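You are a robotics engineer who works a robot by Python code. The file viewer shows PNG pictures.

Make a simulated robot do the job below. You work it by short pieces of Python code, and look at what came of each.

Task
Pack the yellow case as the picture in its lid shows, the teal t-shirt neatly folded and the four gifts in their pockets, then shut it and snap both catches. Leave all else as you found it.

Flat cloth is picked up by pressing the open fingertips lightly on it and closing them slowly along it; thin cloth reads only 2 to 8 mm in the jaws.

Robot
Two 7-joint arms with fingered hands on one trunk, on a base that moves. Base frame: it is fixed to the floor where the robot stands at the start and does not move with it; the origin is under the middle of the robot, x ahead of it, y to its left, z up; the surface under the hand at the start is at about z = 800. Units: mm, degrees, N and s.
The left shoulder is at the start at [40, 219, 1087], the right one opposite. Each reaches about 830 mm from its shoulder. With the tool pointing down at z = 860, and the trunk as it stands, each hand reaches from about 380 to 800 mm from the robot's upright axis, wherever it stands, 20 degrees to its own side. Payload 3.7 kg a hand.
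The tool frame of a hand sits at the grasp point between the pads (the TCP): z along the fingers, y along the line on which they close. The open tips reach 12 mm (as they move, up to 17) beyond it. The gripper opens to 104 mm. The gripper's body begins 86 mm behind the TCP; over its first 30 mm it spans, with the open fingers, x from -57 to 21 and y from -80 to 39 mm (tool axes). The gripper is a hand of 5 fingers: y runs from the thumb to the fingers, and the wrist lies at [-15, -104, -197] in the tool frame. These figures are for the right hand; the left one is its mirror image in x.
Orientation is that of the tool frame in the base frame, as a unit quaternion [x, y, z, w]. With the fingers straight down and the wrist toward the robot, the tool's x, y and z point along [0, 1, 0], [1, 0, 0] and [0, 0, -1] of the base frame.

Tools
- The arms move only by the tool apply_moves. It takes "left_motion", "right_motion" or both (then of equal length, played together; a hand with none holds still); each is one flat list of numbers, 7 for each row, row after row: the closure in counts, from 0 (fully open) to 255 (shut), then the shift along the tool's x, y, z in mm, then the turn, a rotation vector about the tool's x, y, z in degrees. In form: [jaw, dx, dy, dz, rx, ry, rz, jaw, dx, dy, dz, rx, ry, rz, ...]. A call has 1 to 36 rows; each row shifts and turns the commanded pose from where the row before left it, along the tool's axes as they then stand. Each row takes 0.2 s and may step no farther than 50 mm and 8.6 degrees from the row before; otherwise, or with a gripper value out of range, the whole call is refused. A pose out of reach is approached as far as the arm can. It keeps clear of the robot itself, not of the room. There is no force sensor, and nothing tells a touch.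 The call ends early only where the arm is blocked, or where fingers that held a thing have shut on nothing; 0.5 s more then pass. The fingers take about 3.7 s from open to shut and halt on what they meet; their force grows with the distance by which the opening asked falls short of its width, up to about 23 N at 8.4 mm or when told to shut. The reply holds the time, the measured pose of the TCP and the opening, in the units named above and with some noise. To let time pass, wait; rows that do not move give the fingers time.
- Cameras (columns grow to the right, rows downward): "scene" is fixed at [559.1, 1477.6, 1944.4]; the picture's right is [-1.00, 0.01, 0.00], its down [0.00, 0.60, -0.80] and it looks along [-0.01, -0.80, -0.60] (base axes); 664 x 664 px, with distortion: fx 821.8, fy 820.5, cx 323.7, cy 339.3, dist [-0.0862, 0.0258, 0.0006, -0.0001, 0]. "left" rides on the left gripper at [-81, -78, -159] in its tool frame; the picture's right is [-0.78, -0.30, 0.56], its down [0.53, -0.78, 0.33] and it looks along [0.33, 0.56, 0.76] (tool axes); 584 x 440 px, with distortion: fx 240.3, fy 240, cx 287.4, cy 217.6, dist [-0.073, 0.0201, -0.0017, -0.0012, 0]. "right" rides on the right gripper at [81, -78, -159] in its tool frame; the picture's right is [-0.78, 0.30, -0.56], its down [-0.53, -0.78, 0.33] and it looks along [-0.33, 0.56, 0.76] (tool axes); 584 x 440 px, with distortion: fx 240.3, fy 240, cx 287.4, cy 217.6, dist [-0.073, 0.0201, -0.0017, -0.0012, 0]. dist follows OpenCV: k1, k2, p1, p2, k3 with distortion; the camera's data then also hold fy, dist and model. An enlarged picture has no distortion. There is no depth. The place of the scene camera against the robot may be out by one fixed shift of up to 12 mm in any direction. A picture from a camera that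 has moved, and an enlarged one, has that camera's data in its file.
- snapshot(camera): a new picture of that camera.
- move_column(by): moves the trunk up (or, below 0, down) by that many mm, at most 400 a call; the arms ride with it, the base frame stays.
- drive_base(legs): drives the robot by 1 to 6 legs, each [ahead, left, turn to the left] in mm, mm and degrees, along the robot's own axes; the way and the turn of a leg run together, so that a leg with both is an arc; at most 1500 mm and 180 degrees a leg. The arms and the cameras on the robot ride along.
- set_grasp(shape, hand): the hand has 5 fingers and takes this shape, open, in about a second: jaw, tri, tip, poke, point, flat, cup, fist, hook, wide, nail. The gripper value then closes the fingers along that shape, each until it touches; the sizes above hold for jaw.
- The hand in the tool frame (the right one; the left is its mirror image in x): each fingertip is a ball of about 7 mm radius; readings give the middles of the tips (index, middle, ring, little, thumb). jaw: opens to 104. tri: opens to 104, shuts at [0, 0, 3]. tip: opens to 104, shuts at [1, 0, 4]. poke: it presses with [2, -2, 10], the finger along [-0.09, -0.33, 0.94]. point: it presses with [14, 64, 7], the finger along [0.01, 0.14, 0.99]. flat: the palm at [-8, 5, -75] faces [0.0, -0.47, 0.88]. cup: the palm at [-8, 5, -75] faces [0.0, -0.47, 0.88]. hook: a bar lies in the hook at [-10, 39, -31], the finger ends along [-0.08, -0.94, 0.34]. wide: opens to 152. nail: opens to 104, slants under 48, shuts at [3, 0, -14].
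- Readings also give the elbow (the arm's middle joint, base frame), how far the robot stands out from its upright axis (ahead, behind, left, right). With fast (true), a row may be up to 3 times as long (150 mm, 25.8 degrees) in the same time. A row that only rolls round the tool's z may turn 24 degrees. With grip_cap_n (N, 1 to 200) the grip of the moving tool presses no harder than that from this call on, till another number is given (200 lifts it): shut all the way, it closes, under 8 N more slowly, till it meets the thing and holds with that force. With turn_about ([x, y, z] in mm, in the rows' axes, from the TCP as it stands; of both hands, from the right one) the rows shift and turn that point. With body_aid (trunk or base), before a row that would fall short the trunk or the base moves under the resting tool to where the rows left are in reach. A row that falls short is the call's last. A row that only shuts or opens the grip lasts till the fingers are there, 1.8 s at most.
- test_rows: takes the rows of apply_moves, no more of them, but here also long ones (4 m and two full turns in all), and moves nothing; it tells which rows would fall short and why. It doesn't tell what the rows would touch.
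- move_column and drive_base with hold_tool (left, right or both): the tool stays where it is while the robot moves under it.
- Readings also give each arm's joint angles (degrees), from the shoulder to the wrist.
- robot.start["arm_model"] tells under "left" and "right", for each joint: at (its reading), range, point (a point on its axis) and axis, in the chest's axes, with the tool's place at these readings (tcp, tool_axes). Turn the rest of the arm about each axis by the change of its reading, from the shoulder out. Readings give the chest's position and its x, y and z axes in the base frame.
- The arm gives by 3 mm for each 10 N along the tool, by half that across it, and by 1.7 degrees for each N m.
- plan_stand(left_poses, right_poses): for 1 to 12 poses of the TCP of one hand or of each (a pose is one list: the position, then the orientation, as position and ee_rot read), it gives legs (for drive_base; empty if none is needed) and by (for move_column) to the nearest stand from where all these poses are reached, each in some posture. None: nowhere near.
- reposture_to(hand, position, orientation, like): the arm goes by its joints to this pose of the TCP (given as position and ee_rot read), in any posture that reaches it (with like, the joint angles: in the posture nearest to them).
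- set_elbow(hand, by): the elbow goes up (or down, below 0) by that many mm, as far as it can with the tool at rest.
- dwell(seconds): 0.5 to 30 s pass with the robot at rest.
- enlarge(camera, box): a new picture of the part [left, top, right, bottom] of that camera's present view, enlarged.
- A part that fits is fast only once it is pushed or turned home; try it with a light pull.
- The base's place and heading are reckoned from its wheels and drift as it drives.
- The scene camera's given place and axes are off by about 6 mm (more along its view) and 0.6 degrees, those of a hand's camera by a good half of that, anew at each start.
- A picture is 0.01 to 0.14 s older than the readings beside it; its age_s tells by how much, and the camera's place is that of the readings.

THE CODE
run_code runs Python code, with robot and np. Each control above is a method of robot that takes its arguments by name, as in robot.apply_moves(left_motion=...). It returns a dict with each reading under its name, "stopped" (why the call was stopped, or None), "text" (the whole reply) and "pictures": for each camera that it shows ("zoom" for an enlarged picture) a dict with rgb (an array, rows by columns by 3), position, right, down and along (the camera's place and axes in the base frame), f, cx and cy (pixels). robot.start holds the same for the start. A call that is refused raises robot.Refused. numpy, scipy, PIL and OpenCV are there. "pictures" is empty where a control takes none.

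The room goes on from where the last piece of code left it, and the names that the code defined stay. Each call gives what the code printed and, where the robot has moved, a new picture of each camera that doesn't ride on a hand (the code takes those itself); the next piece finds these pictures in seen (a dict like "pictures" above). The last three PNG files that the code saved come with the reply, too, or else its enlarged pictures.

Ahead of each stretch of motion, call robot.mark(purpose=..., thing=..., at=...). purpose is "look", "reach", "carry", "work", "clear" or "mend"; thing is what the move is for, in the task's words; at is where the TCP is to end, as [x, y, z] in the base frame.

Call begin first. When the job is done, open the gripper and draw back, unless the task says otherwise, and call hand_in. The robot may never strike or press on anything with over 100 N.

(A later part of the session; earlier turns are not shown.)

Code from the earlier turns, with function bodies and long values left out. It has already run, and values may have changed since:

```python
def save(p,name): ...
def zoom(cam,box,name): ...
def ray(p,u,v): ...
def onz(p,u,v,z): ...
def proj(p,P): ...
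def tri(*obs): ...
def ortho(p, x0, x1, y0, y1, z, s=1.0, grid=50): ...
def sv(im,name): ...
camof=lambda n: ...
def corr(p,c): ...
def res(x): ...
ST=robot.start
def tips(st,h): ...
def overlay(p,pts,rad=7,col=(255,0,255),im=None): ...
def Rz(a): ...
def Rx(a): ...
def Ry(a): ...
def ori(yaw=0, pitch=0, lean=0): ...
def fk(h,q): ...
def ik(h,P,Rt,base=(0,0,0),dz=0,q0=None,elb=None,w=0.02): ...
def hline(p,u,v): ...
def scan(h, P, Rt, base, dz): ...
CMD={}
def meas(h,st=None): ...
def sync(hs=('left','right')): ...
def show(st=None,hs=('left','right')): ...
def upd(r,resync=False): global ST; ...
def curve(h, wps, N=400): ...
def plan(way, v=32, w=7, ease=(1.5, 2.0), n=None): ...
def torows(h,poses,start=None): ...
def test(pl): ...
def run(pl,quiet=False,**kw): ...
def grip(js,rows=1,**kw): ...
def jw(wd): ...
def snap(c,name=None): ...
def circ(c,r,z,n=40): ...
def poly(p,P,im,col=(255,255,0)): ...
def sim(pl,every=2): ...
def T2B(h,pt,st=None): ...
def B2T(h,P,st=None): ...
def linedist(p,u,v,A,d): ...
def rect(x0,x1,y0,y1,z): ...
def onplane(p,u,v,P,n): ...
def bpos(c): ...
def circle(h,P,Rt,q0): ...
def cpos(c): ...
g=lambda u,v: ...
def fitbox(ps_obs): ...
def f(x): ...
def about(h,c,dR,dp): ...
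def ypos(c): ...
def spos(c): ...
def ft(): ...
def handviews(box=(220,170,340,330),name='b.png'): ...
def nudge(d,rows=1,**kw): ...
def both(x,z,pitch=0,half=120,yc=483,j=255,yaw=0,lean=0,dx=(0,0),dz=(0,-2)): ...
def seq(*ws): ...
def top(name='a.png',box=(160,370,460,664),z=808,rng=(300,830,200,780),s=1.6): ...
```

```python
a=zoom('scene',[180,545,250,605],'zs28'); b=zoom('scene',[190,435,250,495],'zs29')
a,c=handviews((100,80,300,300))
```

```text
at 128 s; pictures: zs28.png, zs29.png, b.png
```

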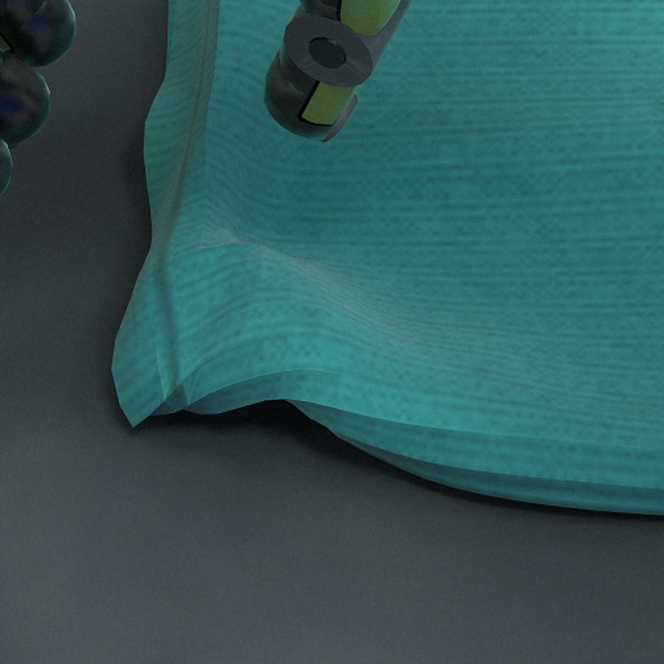

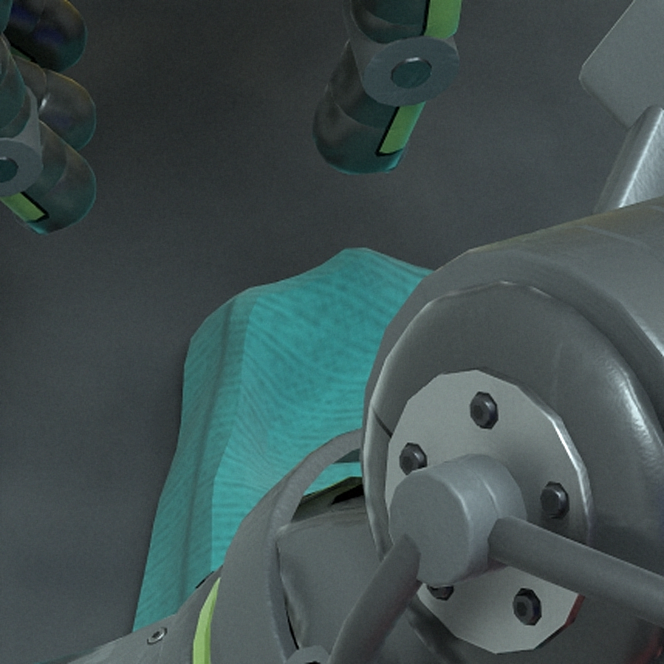

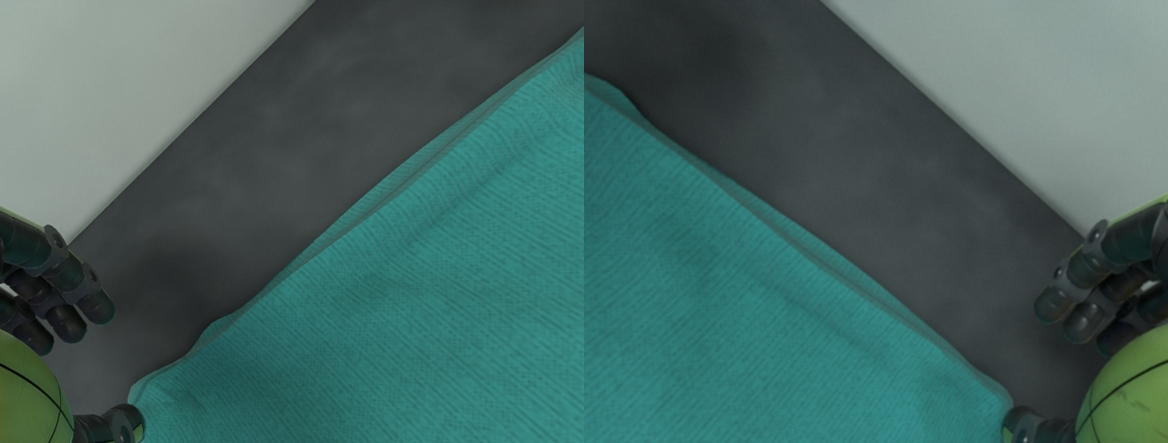

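```python
robot.mark(purpose='reach',thing='teal t-shirt',at=[452,258,816])
RL1=ori(-89,0,0); RR1=ori(70,-1.5,9)
pl=plan({'left':[([540,560,900],ori(-50,0,0),165),([455,360,890],ori(-84,0,0),165),([452,256,842],RL1,165)],
         'right':[([735,345,880],ori(45,0,6),165),([724,347,870],ori(68,-1.5,9),165),([722,349,850],RR1,165)]},v=38)
sim(pl,4); r=test(pl)
if r['text'].startswith('every'):
    run(pl)
    a,c=handviews((120,100,400,400))
    sv(np.hstack([ortho(a,370,550,200,360,808,3,20),ortho(c,620,800,280,440,808,3,20)]),'a.png')
    p=zoom('scene',[300,520,440,630],'zs30')
```

```text
l 0 [733. 590. 877.] wr [ 634.  627. 1075.] el [ 413.  818. 1091.] q [ 63.  25. -72.  73.  43. -58.  39.] err 0.0
l 4 [583. 574. 898.] wr [ 511.  650. 1095.] el [ 360.  902. 1098.] q [ 59.  43. -75. 109.  50. -58.  29.] err 0.0
l 8 [496. 507. 899.] wr [ 462.  606. 1096.] el [ 372.  886. 1092.] q [ 60.  39. -80. 117.  56. -56.  16.] err 0.0
l 12 [455. 354. 889.] wr [ 459.  459. 1086.] el [ 426.  750. 1075.] q [ 63.  12. -85. 102.  62. -57.   3.] err 0.0
l 16 [452. 256. 842.] wr [ 465.  361. 1039.] el [ 416.  649. 1059.] q [ 59.  -6. -88.  78.  63. -51.  -7.] err 0.0
r 0 [749. 359. 876.] wr [ 648.  327. 1073.] el [ 424.  143. 1117.] q [ 70.  26. -82.  69.  49. -53.  43.] err 0.0
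r 4 [739. 347. 880.] wr [ 652.  287. 1077.] el [ 415.  120. 1124.] q [ 70.  30. -83.  69.  66. -45.   7.] err 0.0
r 8 [730. 345. 878.] wr [ 661.  268. 1077.] el [ 413.  118. 1121.] q [ 69.  31. -80.  66.  82. -46. -25.] err 0.0
r 12 [724. 347. 869.] wr [ 672.  261. 1069.] el [ 415.  127. 1113.] q [ 68.  29. -77.  61.  91. -50. -48.] err 0.0
r 16 [722. 349. 850.] wr [ 673.  261. 1050.] el [ 414.  134. 1104.] q [ 66.  28. -77.  58.  92. -50. -53.] err 0.0
17 rows: every row is in reach
left fingertips at the last pose, as now bent (base frame): [[446.0, 231.0, 839.0], [463.0, 231.0, 839.0], [480.0, 230.0, 843.0], [495.0, 229.0, 855.0], [452.0, 282.0, 840.0]]
right fingertips at the last pose, as now bent (base frame): [[726.0, 374.0, 844.0], [742.0, 368.0, 847.0], [758.0, 364.0, 854.0], [770.0, 361.0, 868.0], [714.0, 324.0, 848.0]]
t 132.7 stopped None base [106.2, 483.5, 0.1] chest [110.9, 480.8, 1217.0]
left [451.9 255.2 842.9] off cmd [-0.1 -0.8  0.9] 0.3 w 36.2 elbow [417.0, 649.9, 1060.1] q [59.7, -6.0, -88.7, 78.8, 62.9, -51.7, -5.5]
right [722.9 348.5 849.9] off cmd [ 0.9 -0.5 -0.1] 0.3 w 36.5 elbow [416.1, 130.0, 1110.0] q [67.3, 28.7, -79.1, 60.2, 93.2, -48.4, -51.0]
at 133 s; pictures: scene, b.png, a.png, zs30.png
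```

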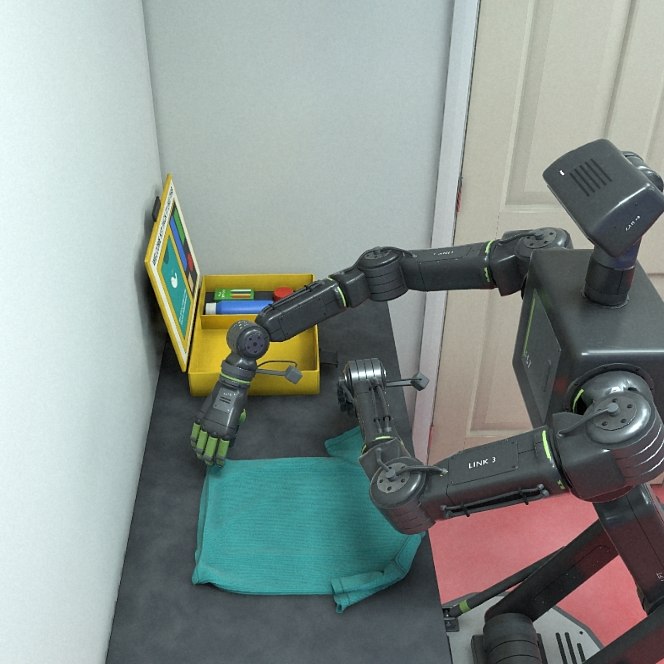

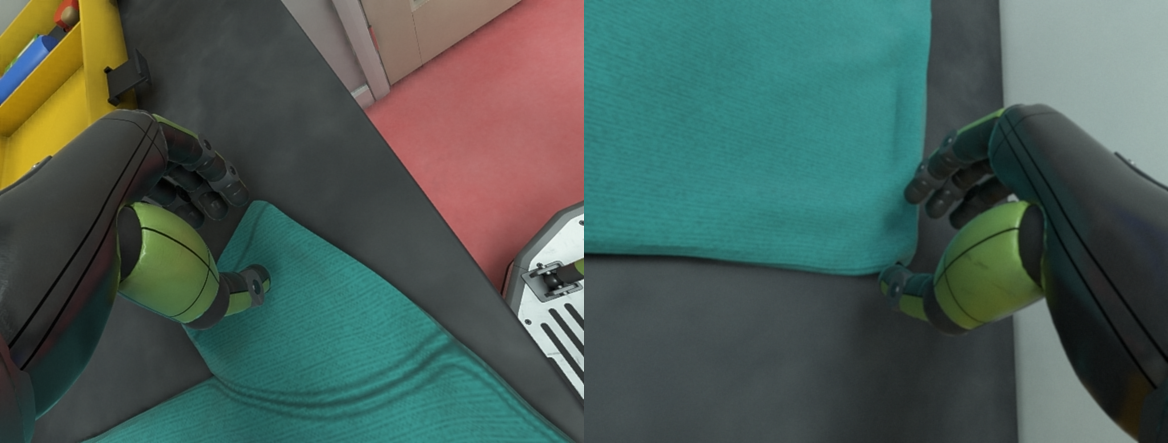

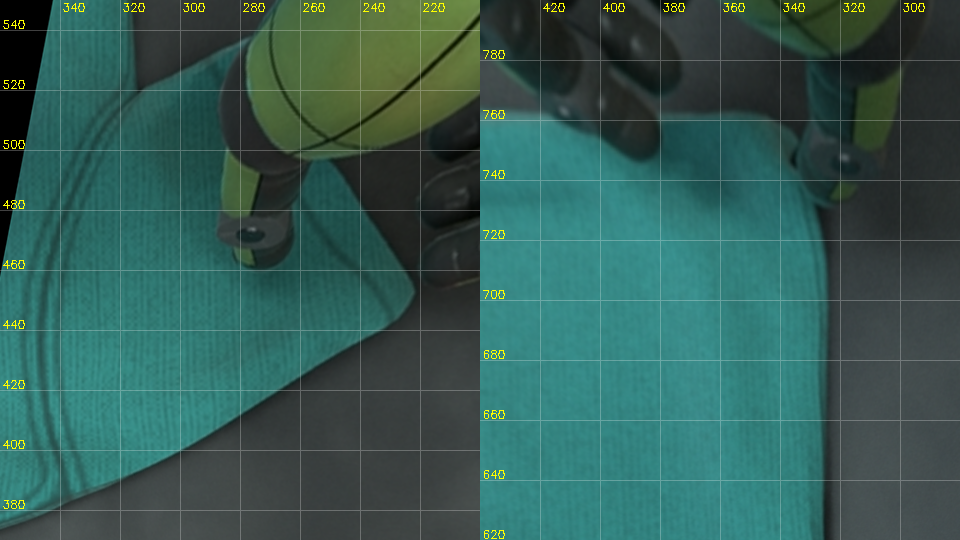

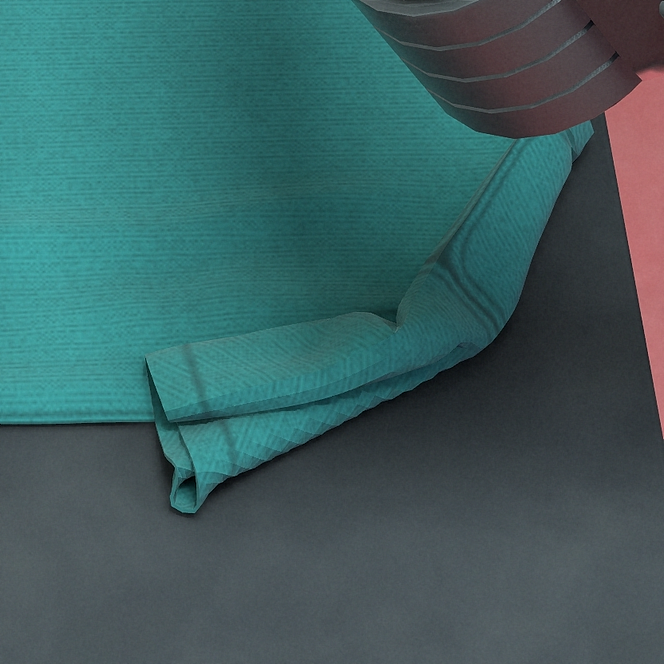

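```python
RR1=ori(74,-4.5,9)
run(plan({'left':[([453,256,813.5],RL1,165)],'right':[([717,349,814.5],RR1,165)]},v=11,ease=(1,2.5))); ft()
print(tips(ST,'left'));print(tips(ST,'right'))
a,c=handviews()
```

```text
t 134.4 stopped None base [106.2, 483.5, 0.1] chest [109.8, 481.2, 1216.6]
left [452.9 255.6 815.4] off cmd [-0.1 -0.4  1.9] 0.2 w 36.5 elbow [411.0, 648.2, 1050.9] q [57.9, -6.5, -90.8, 75.0, 63.1, -48.1, -7.9]
right [718.9 350.  818. ] off cmd [1.9 1.  3.5] 0.8 w 36.5 elbow [418.0, 146.9, 1094.8] q [64.8, 25.4, -78.4, 54.1, 94.3, -49.3, -59.2]
left [[-5.3, 24.9, 3.8], [10.9, 24.7, 2.9], [28.2, 25.9, 0.6], [42.2, 28.6, -12.4], [0.6, -26.2, 2.6]]
right [[5.3, 24.8, 2.9], [-11.3, 25.6, 3.9], [-28.0, 26.8, -0.1], [-43.3, 27.3, -12.4], [-0.3, -25.7, 3.1]]
[[448.1 230.6 811.6]
 [464.3 231.1 812.4]
 [481.6 230.3 814.7]
 [495.7 227.8 827.7]
 [453.  281.8 812.9]]
[[721.1 374.9 812.7]
 [737.3 371.2 814.3]
 [752.9 368.3 820.8]
 [766.  366.1 835.4]
 [712.5 325.  816.6]]
at 134 s; pictures: scene, b.png
```

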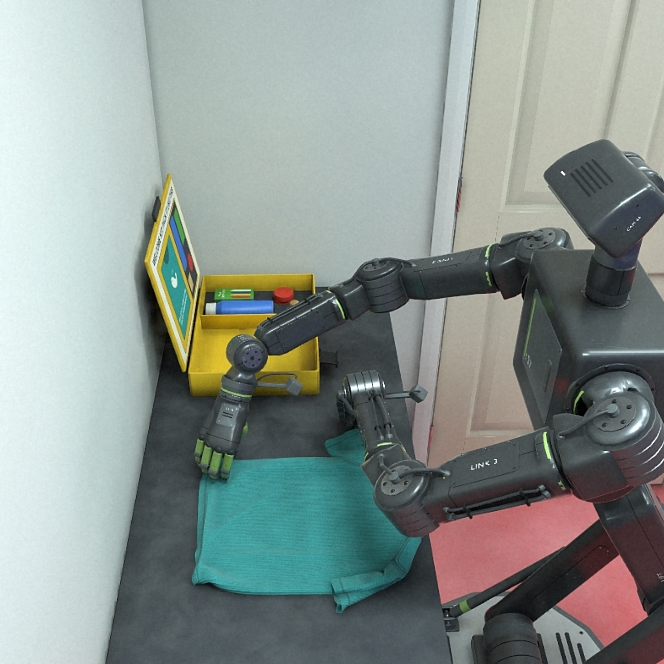

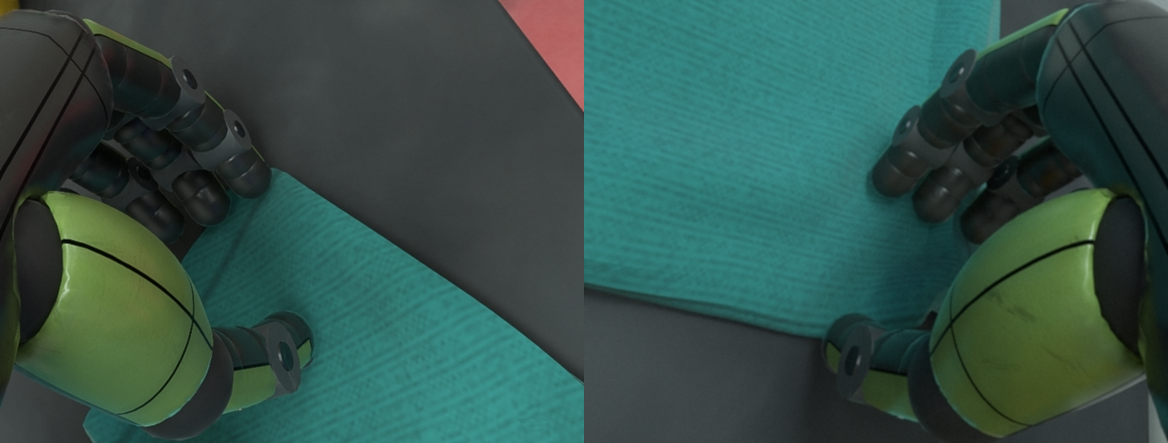

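```python
RR1=ori(74,1.2,9)
run({'right':[(np.array([717,349,814.6]),ori(74,-1.5,9),165),(np.array([717,349,814.3]),RR1,165)],'left':[(CMD['left'][0],RL1,165),(CMD['left'][0]-[0,0,0.6],RL1,165)]})
print(tips(ST,'right'))
robot.mark(purpose='work',thing='teal t-shirt',at=[453,520,828])
grip({'right':255,'left':255},rows=5); ft()
pl=plan({'left':[([453,266,845],RL1,255),([453,305,895],ori(-89,8,0),255)],'right':[([717,354,832],RR1,255),([717,368,852],ori(74,-3,9),255)]},v=[12,18])
run(pl)
a,c=handviews((60,60,400,420))
p=zoom('scene',[180,390,440,650],'zs30')
```

```text
t 135.3 stopped None base [106.2, 483.5, 0.1] chest [110.2, 481.0, 1216.6]
right [719.4 348.1 816.5] off cmd [ 2.4 -0.9  2.2] 0.3 w 36.8 elbow [409.0, 139.1, 1085.1] q [62.0, 27.0, -74.6, 54.2, 98.4, -47.8, -64.6]
left [453.1 255.5 815.5] off cmd [ 0.1 -0.5  2.6] 0.2 w 36.5 elbow [411.0, 648.2, 1050.9] q [57.9, -6.5, -90.8, 75.2, 63.0, -48.1, -7.8]
[[721.9 373.5 811.9]
 [737.9 369.4 815. ]
 [753.4 366.  821.6]
 [766.1 362.4 836.1]
 [713.  323.3 812.9]]
t 137.1 stopped None base [106.2, 483.5, 0.1] chest [110.3, 480.9, 1216.6]
right [718.5 348.8 816.2] off cmd [ 1.5 -0.2  1.9] 0.3 w 11.6 elbow [409.0, 139.1, 1085.1] q [62.1, 27.0, -74.8, 54.5, 98.2, -47.8, -64.2]
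left [453.  255.2 814.3] off cmd [ 0.  -0.8  1.4] 0.2 w 5.5 elbow [411.1, 646.9, 1049.7] q [57.8, -6.6, -90.8, 74.9, 63.1, -48.1, -7.9]
left [[-7.1, 9.1, 3.3], [11.4, 5.7, 1.9], [27.7, 6.1, 0.4], [42.5, 8.3, -11.9], [-0.5, 4.3, -2.6]]
right [[6.0, 13.4, 3.0], [-11.0, 12.0, 3.0], [-28.4, 8.8, -0.1], [-43.3, 10.5, -11.4], [2.1, -2.3, -0.5]]
STOPPED time: 138.8
left_position: [453.4, 284.0, 873.1]
left_ee_rot: [0.999, 0.011, 0.001, 0.038]
left_width: 0.0
left_shape: jaw
left_fingertips: [[-6.9, 6.7, 4.5], [11.9, 3.2, 4.2], [27.5, 3.4, 0.5], [43.7, 5.1, -12.2], [0.3, -4.1, 2.7]]
left_joint angles: [60.8, 2.1, -86.5, 89.7, 63.0, -50.5, -3.6]
left_elbow: [423.9, 694.9, 1062.9]
right_position: [717.9, 360.4, 843.6]
right_ee_rot: [0.139, 0.987, -0.022, 0.079]
right_width: 6.4
right_shape: jaw
right_fingertips: [[6.7, 11.5, 3.5], [-11.7, 11.3, 4.0], [-27.6, 5.4, 0.7], [-42.8, 7.3, -11.1], [3.2, -2.0, 0.1]]
right_joint angles: [66.6, 27.7, -79.0, 59.3, 95.6, -48.7, -56.3]
right_elbow: [417.0, 135.2, 1105.1]
left joints allow a turn about the tool's z of: [70.0, -80.0]
right joints allow a turn about the tool's z of: [20.0, -30.0]
trunk travel left (down, up): [-454.0, 18.0]
robot x, y, heading: [106.2, 483.5, 0.1]
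stands out: [670.0, 300.0, 280.0, 420.0]
chest position: [110.7, 481.9, 1216.2]
chest axes: [[1.0, 0.0059, -0.0031], [-0.0059, 1.0, 0.0006], [0.0031, -0.0006, 1.0]]
stopped in row 7 (left hand): the held thing left the tool; the commanded pose is now the measured one
at 140 s; pictures: scene, b.png, zs30.png
```

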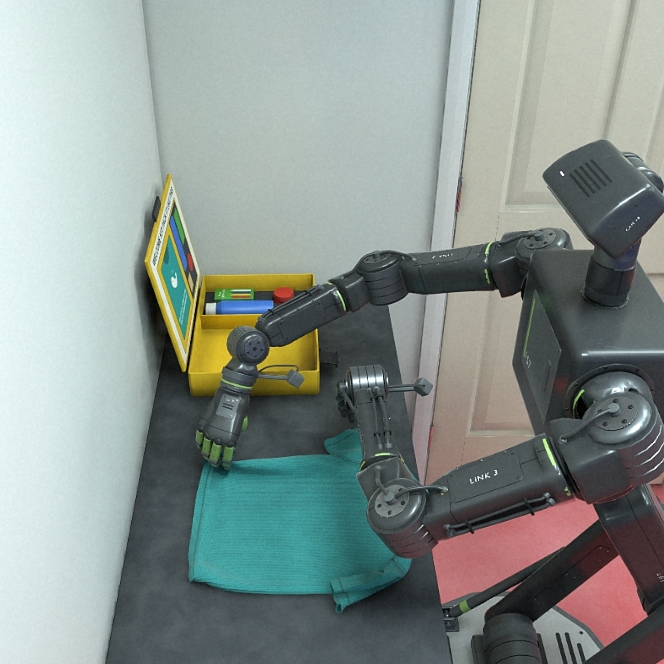

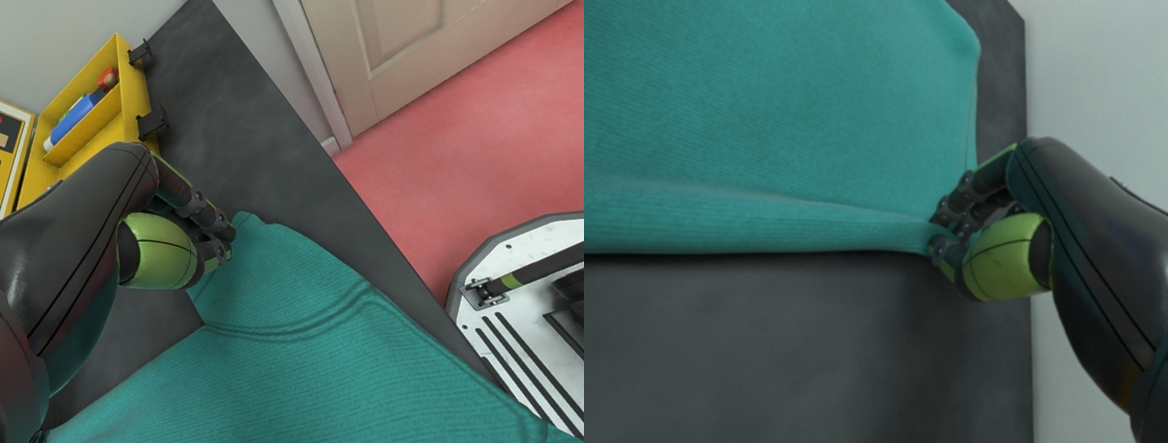

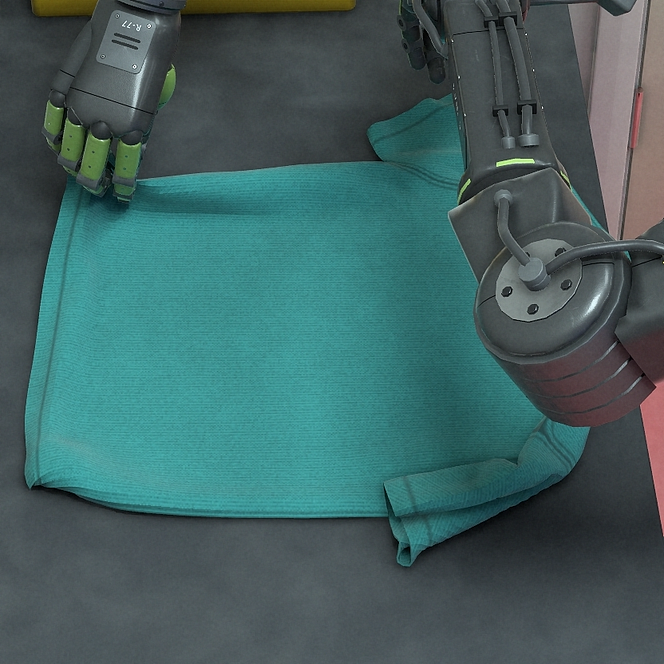

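```python
a=robot.enlarge(camera='left',box=[230,160,480,360])['pictures']['zoom']; save(a,'b.png')
sv(ortho(a,350,550,190,390,808,4,20),'a.png')
```

```text
at 140 s; pictures: b.png, a.png
```

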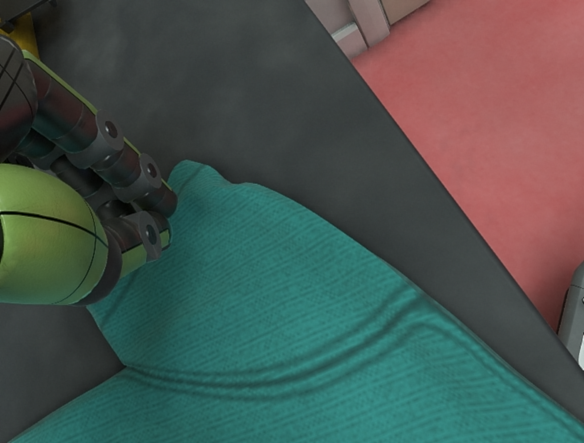

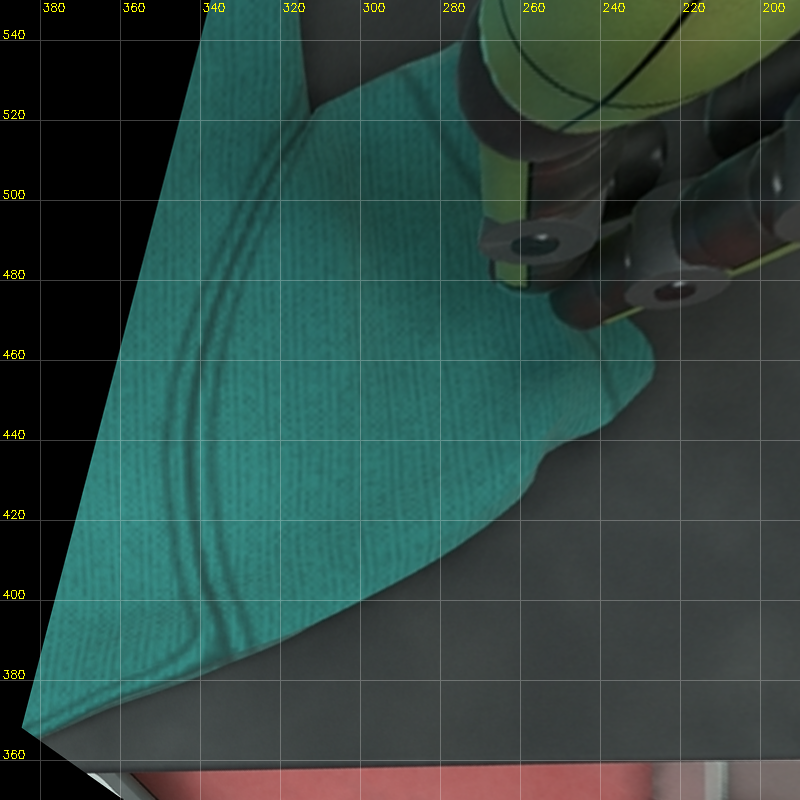

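```python
robot.mark(purpose='mend',thing='teal t-shirt',at=[457,271,814])
run(plan({'left':[([456,273,845],RL1,143),([457,271,812.3],RL1,143)]},v=[9,11],ease=(1,2.5))); print(tips(ST,'left'))
grip({'left':255},rows=6); ft()
a,c=handviews()
```

```text
t 142.4 stopped None base [106.2, 483.5, 0.1] chest [110.2, 481.4, 1216.4]
left [456.3 269.4 815.1] off cmd [-0.7 -1.6  2.8] 0.5 w 45.8 elbow [411.0, 663.1, 1046.1] q [57.2, -3.7, -89.7, 77.7, 62.7, -48.3, -8.6]
[[450.5 240.  811.4]
 [468.5 239.5 812.1]
 [484.8 240.  814.7]
 [499.1 238.4 827.5]
 [456.2 300.7 812.4]]
t 144.3 stopped None base [106.2, 483.5, 0.1] chest [110.5, 481.2, 1216.3]
left [456.7 269.7 814. ] off cmd [-0.3 -1.3  1.7] 0.6 w 10.4 elbow [410.9, 664.1, 1046.0] q [57.1, -3.6, -89.7, 77.7, 62.7, -48.2, -8.7]
left [[-7.4, 12.6, 2.5], [10.9, 8.0, 1.7], [28.2, 8.9, 0.3], [41.7, 10.8, -11.8], [-2.9, 1.3, -2.2]]
right [[8.5, 12.7, 5.0], [-10.3, 6.6, 4.3], [-28.1, 2.8, 0.9], [-42.5, 5.3, -11.7], [3.6, -0.7, 0.5]]
at 144 s; pictures: scene, b.png
```

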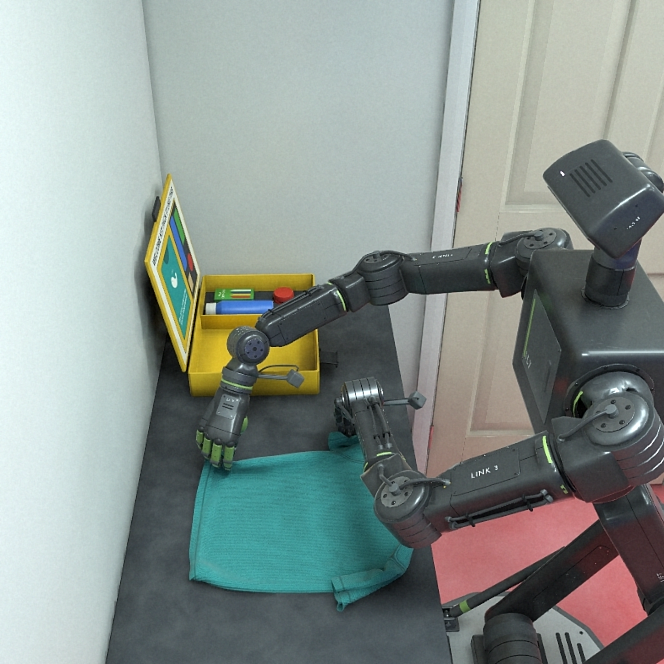

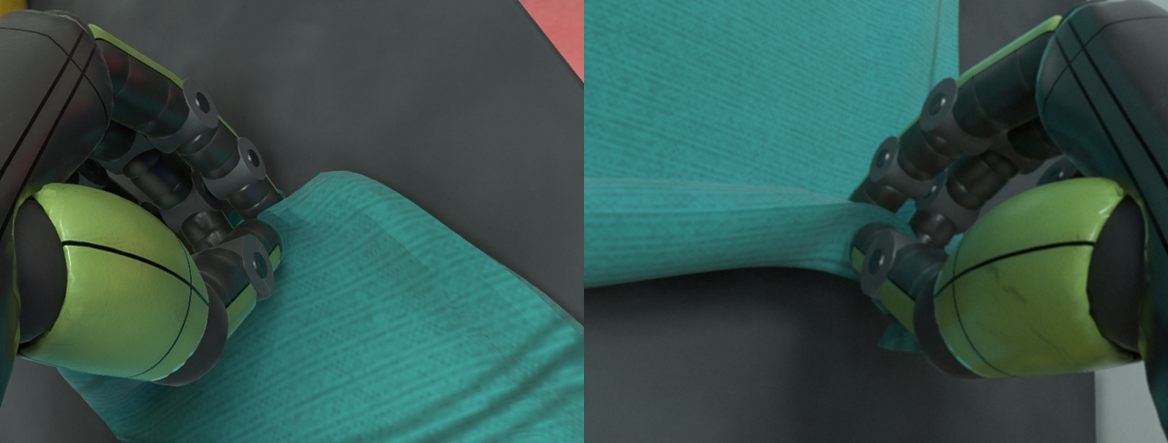

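```python
robot.mark(purpose='work',thing='teal t-shirt',at=[455,512,835])
pl=plan({'left':[([456,278,842],RL1,255),([455,315,895],ori(-89,6,0),255),([454,395,922],ori(-89,18,0),255)],
         'right':[([718,362,846],ori(74,-3,9),255),([718,375,857],ori(76,-6,10),255),([718,400,866],ori(78,-10,11),255)]},v=[12,18,22])
r=test(pl)
if r['text'].startswith('every'):
    run(pl); ft()
    a,c=handviews((20,20,440,440))
    top()
```

```text
12 rows: every row is in reach
left fingertips at the last pose, as now bent (base frame): [[447.0, 382.0, 923.0], [464.0, 387.0, 922.0], [481.0, 388.0, 924.0], [495.0, 390.0, 936.0], [450.0, 395.0, 924.0]]
right fingertips at the last pose, as now bent (base frame): [[714.0, 412.0, 857.0], [730.0, 404.0, 863.0], [746.0, 398.0, 869.0], [758.0, 400.0, 884.0], [714.0, 399.0, 865.0]]
t 147.3 stopped None base [106.2, 483.5, 0.1] chest [110.9, 482.3, 1216.7]
left [454.2 395.7 921.5] off cmd [ 0.2  0.7 -0.5] 0.4 w 1.4 elbow [387.0, 840.2, 1063.0] q [56.7, 29.0, -79.0, 111.8, 74.0, -40.8, -15.9]
right [718.7 400.1 866. ] off cmd [0.7 0.1 0. ] 0.2 w 2.0 elbow [440.0, 174.1, 1127.9] q [72.6, 20.3, -83.9, 58.1, 88.3, -54.8, -48.8]
left [[-9.2, 13.1, 4.6], [10.6, 3.6, 1.0], [28.1, 2.9, 0.0], [42.7, 5.1, -11.8], [-3.6, 1.5, -0.7]]
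right [[8.5, 12.7, 5.0], [-10.3, 6.6, 4.3], [-28.1, 2.8, 0.9], [-42.5, 5.3, -11.7], [3.6, -0.7, 0.5]]
at 147 s; pictures: scene, b.png, a.png
```

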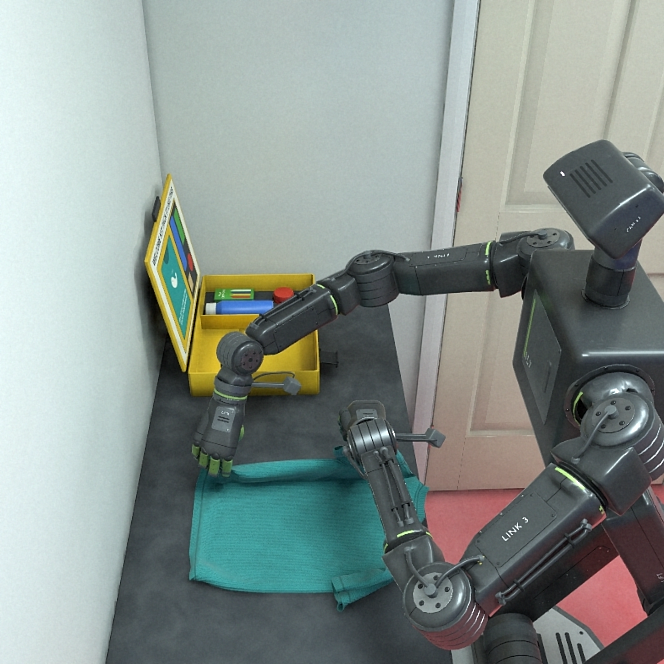

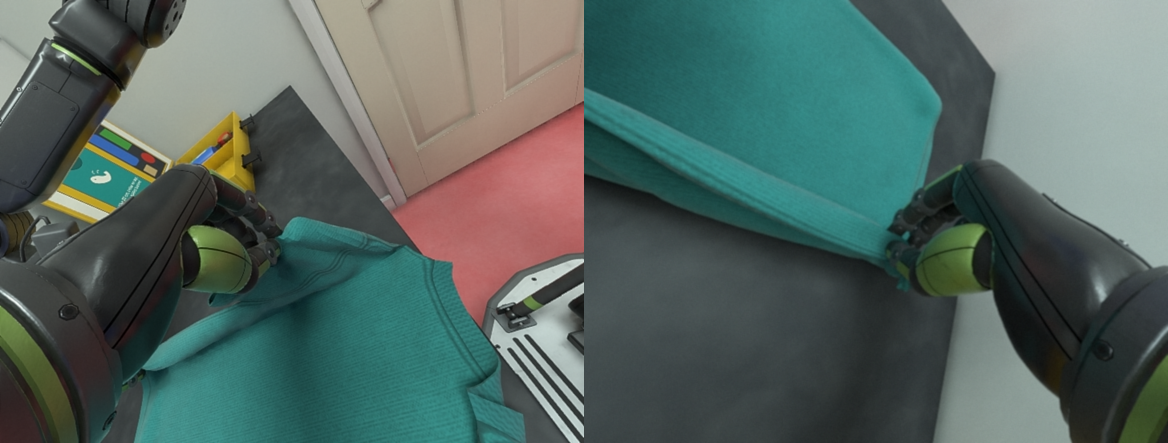

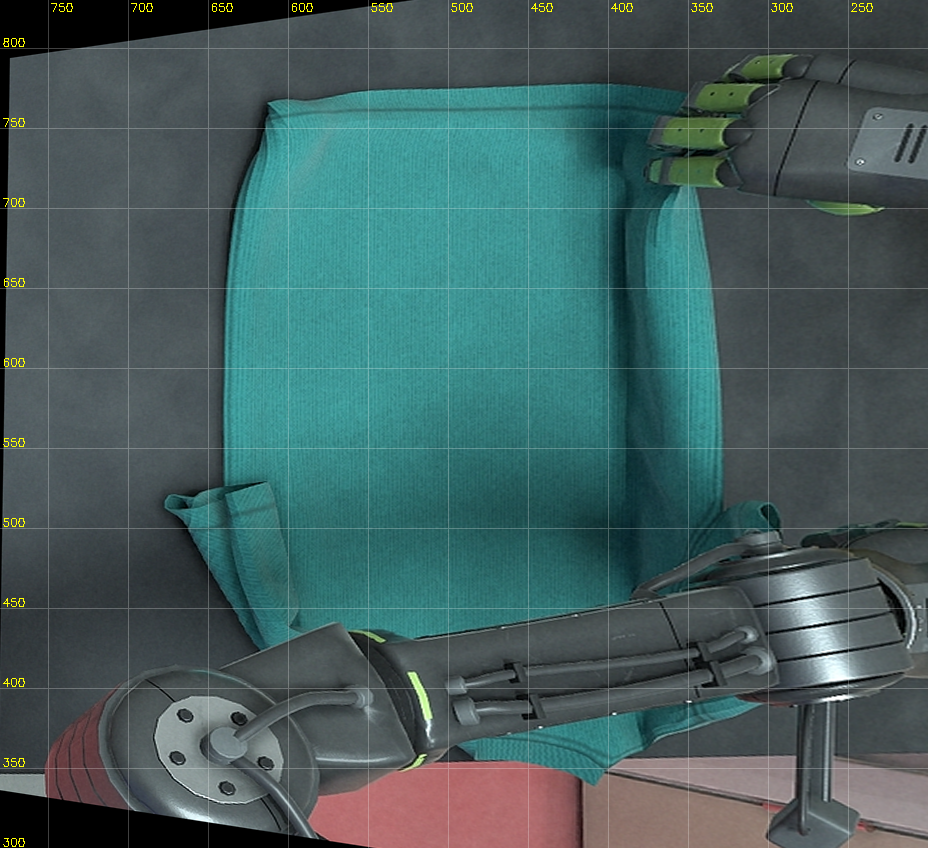

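```python
pl=plan({'left':[([454,462,895],ori(-89,28,0),255),([454,500,840],ori(-89,35,0),255)],
         'right':[([718,424,856],ori(80,-15,12),255),([718,438,836],ori(80,-20,12),255)]},v=[18,14])
r=test(pl)
if r['text'].startswith('every'):
    run(pl); ft()
    a,c=handviews((20,20,440,440))
    top()
    sv(np.hstack([ortho(a,320,800,330,680,812,1.5,50),ortho(c,320,800,330,680,812,1.5,50)]),'c.png')
```

```text
11 rows: every row is in reach
left fingertips at the last pose, as now bent (base frame): [[445.0, 486.0, 843.0], [464.0, 497.0, 840.0], [481.0, 498.0, 841.0], [496.0, 504.0, 852.0], [449.0, 499.0, 841.0]]
right fingertips at the last pose, as now bent (base frame): [[713.0, 449.0, 825.0], [730.0, 442.0, 831.0], [746.0, 437.0, 839.0], [758.0, 442.0, 853.0], [714.0, 437.0, 835.0]]
t 150.7 stopped None base [106.2, 483.5, 0.1] chest [110.2, 483.7, 1216.4]
left [453.3 499.9 839.8] off cmd [-0.7 -0.1 -0.2] 0.2 w 1.4 elbow [269.0, 909.2, 1009.0] q [28.7, 43.6, -62.1, 101.1, 120.4, -38.0, -84.2]
right [718.2 437.5 835.3] off cmd [ 0.2 -0.5 -0.7] 0.4 w 2.0 elbow [451.1, 242.9, 1123.9] q [72.8, 7.7, -88.4, 45.9, 82.8, -57.8, -48.1]
left [[-9.2, 13.1, 4.6], [10.6, 3.6, 1.0], [28.1, 2.9, 0.0], [42.7, 5.1, -11.8], [-3.6, 1.5, -0.7]]
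right [[8.5, 12.7, 5.0], [-10.3, 6.6, 4.3], [-28.1, 2.8, 0.9], [-42.5, 5.3, -11.7], [3.6, -0.7, 0.5]]
at 151 s; pictures: scene, b.png, a.png, c.png
```

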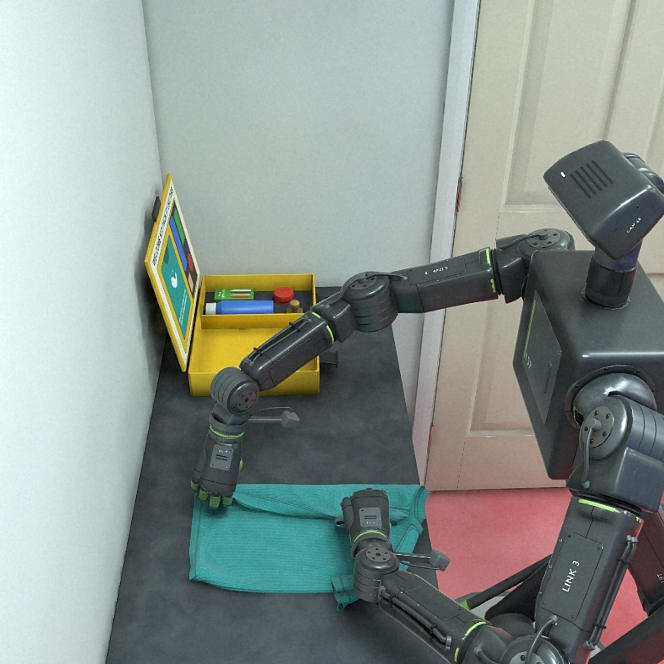

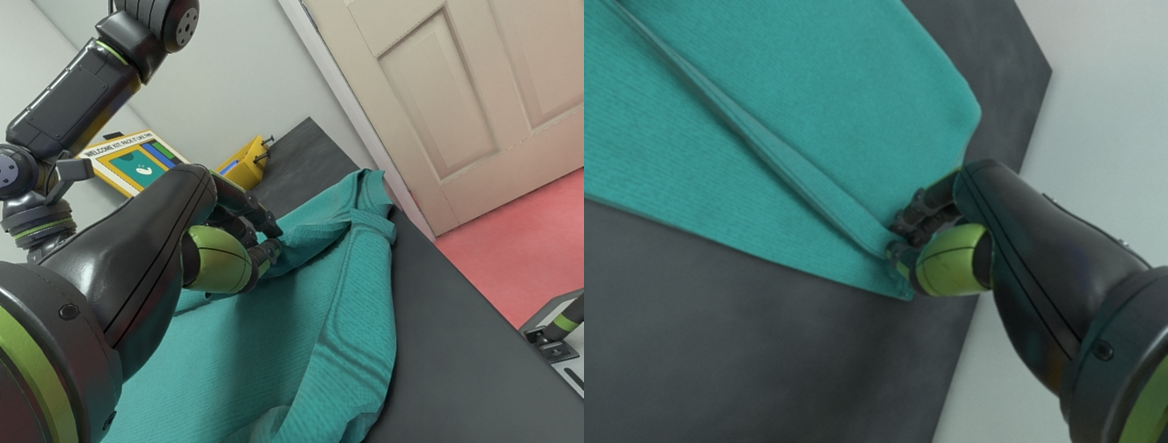

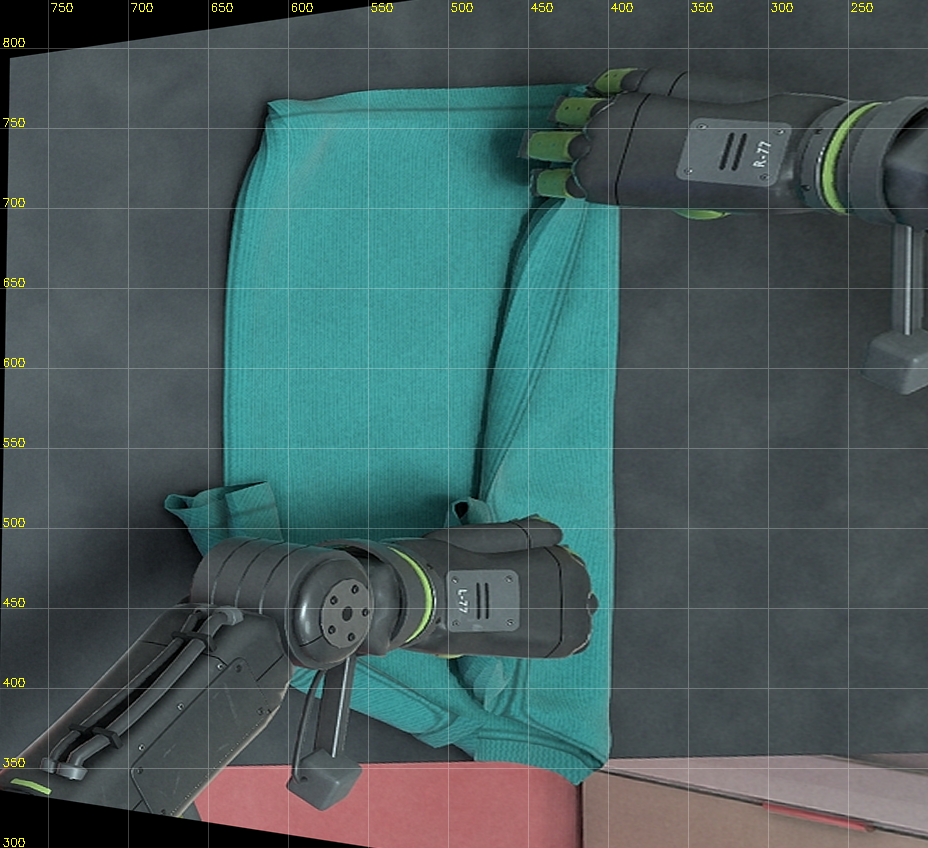

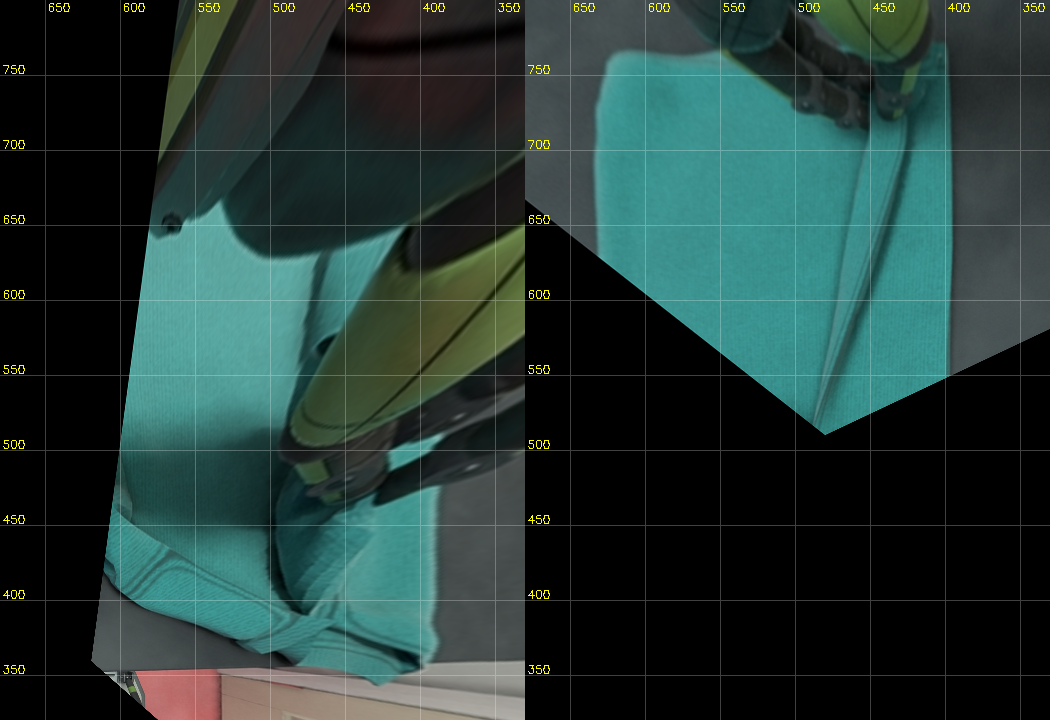

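```python
pl=plan({'left':[([455,488,852],ori(-89,35,0),255),([455,478,836],ori(-89,35,0),255)],
         'right':[([718,431,843],ori(80,-20,12),255),([718,426,834],ori(80,-20,12),255)]},v=9)
run(pl)
a,c=handviews((20,20,440,440))
top()
```

```text
t 152.4 stopped None base [106.2, 483.5, 0.1] chest [110.1, 483.7, 1216.1]
left [454.3 477.7 835.7] off cmd [-0.7 -0.3 -0.3] 0.2 w 1.4 elbow [280.0, 896.1, 1004.0] q [30.6, 40.8, -65.0, 100.1, 118.6, -35.6, -82.4]
right [717.8 425.6 833.9] off cmd [-0.2 -0.4 -0.1] 0.3 w 2.0 elbow [449.9, 232.0, 1122.0] q [72.5, 9.6, -88.0, 47.4, 82.6, -57.8, -48.5]
at 152 s; pictures: scene, b.png, a.png
```

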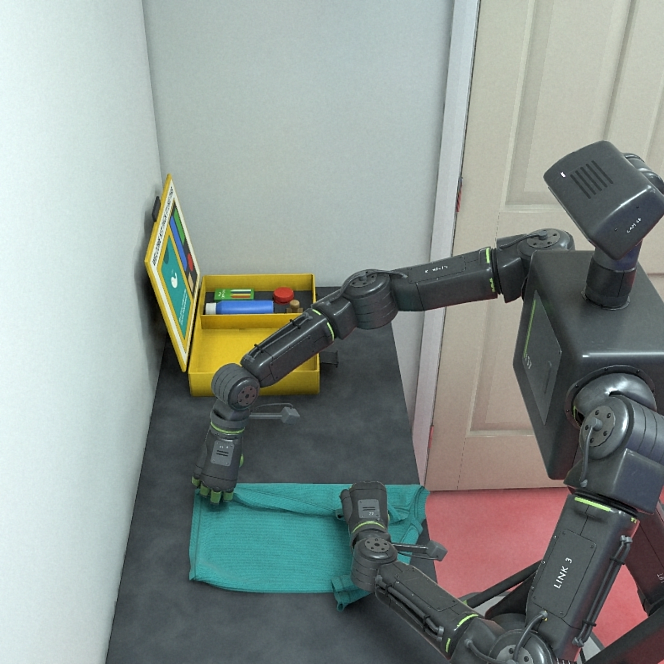

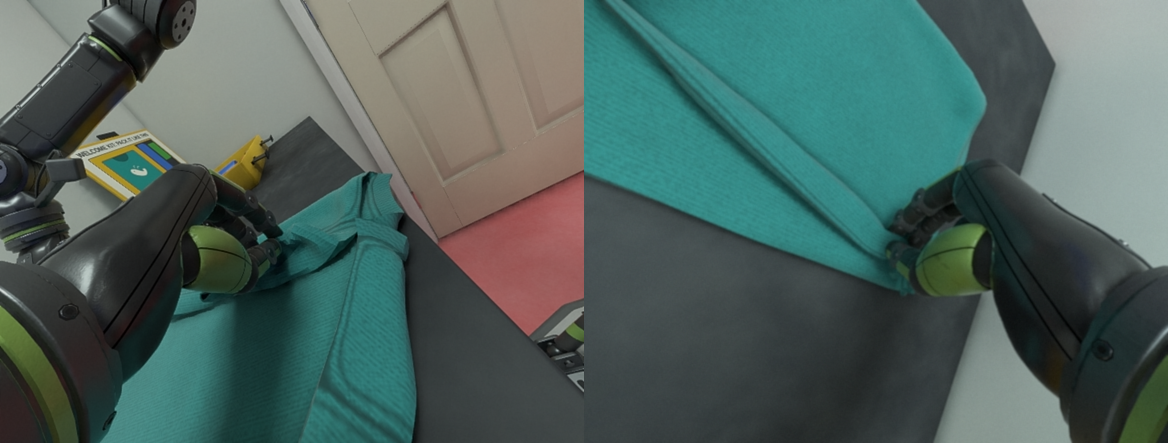

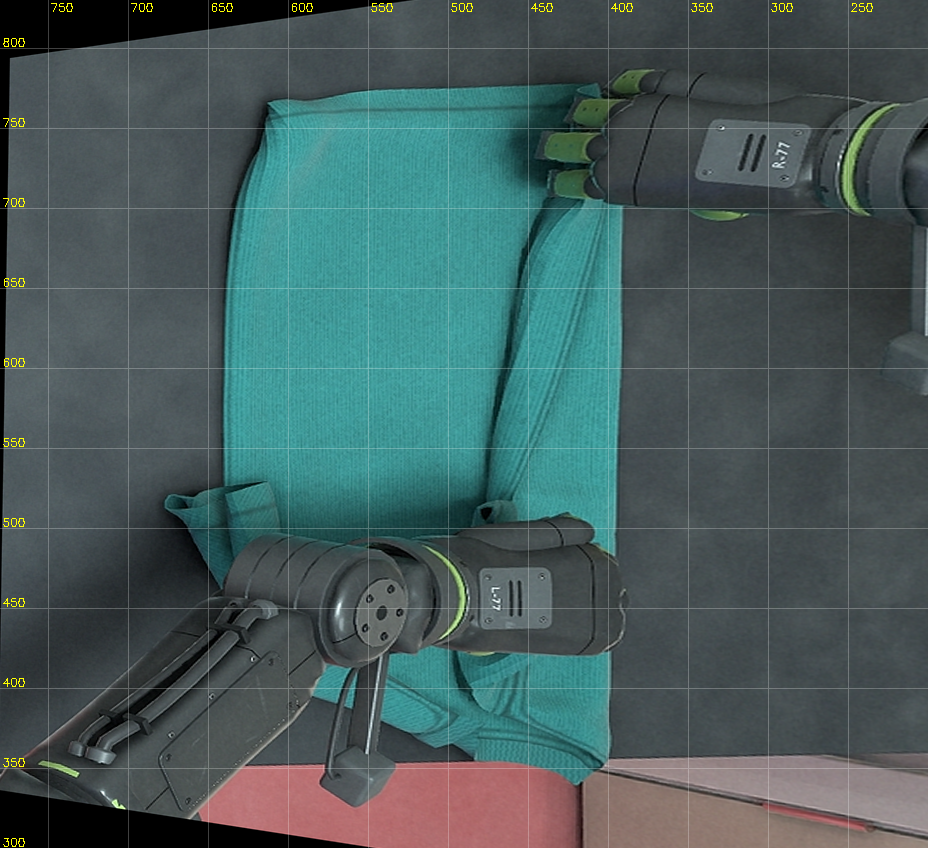

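```python
robot.mark(purpose='clear',thing='teal t-shirt',at=[455,560,890])
pl=plan({'left':[([455,497,836],ori(-89,30,0),255)],'right':[([718,437,833],ori(80,-15,10),255)]},v=10); run(pl,quiet=True)
pl=plan({'left':[([455,503,835],ori(-89,24,0),178),([455,555,836],ori(-89,10,0),175),([450,585,885],ori(-89,5,0),170)],
         'right':[([718,441,833],ori(80,-10,9),178),([718,485,833],ori(80,-3,9),175),([700,490,885],ori(78,0,9),170)]},v=[2.5,15,24])
r=test(pl)
if r['text'].startswith('every'):
    run(pl)
    a,c=handviews((20,20,440,440))
    top()
```

```text
11 rows: every row is in reach
left fingertips at the last pose, as now bent (base frame): [[440.0, 571.0, 880.0], [460.0, 582.0, 884.0], [477.0, 582.0, 885.0], [492.0, 582.0, 897.0], [445.0, 583.0, 885.0]]
right fingertips at the last pose, as now bent (base frame): [[696.0, 504.0, 878.0], [712.0, 494.0, 882.0], [728.0, 487.0, 888.0], [740.0, 486.0, 903.0], [696.0, 489.0, 884.0]]
t 156.2 stopped None base [106.2, 483.5, 0.1] chest [110.4, 483.9, 1216.5]
left [449.  584.8 884.8] off cmd [-1.  -0.2 -0.2] 0.2 w 32.5 elbow [308.2, 955.0, 1111.9] q [56.2, 55.9, -78.9, 119.1, 89.2, -47.7, -37.2]
right [700.1 489.2 884.4] off cmd [ 0.1 -0.8 -0.6] 0.4 w 33.3 elbow [444.0, 195.9, 1121.0] q [71.6, 16.2, -82.2, 61.7, 90.0, -49.2, -42.5]
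at 156 s; pictures: scene, b.png, a.png
```

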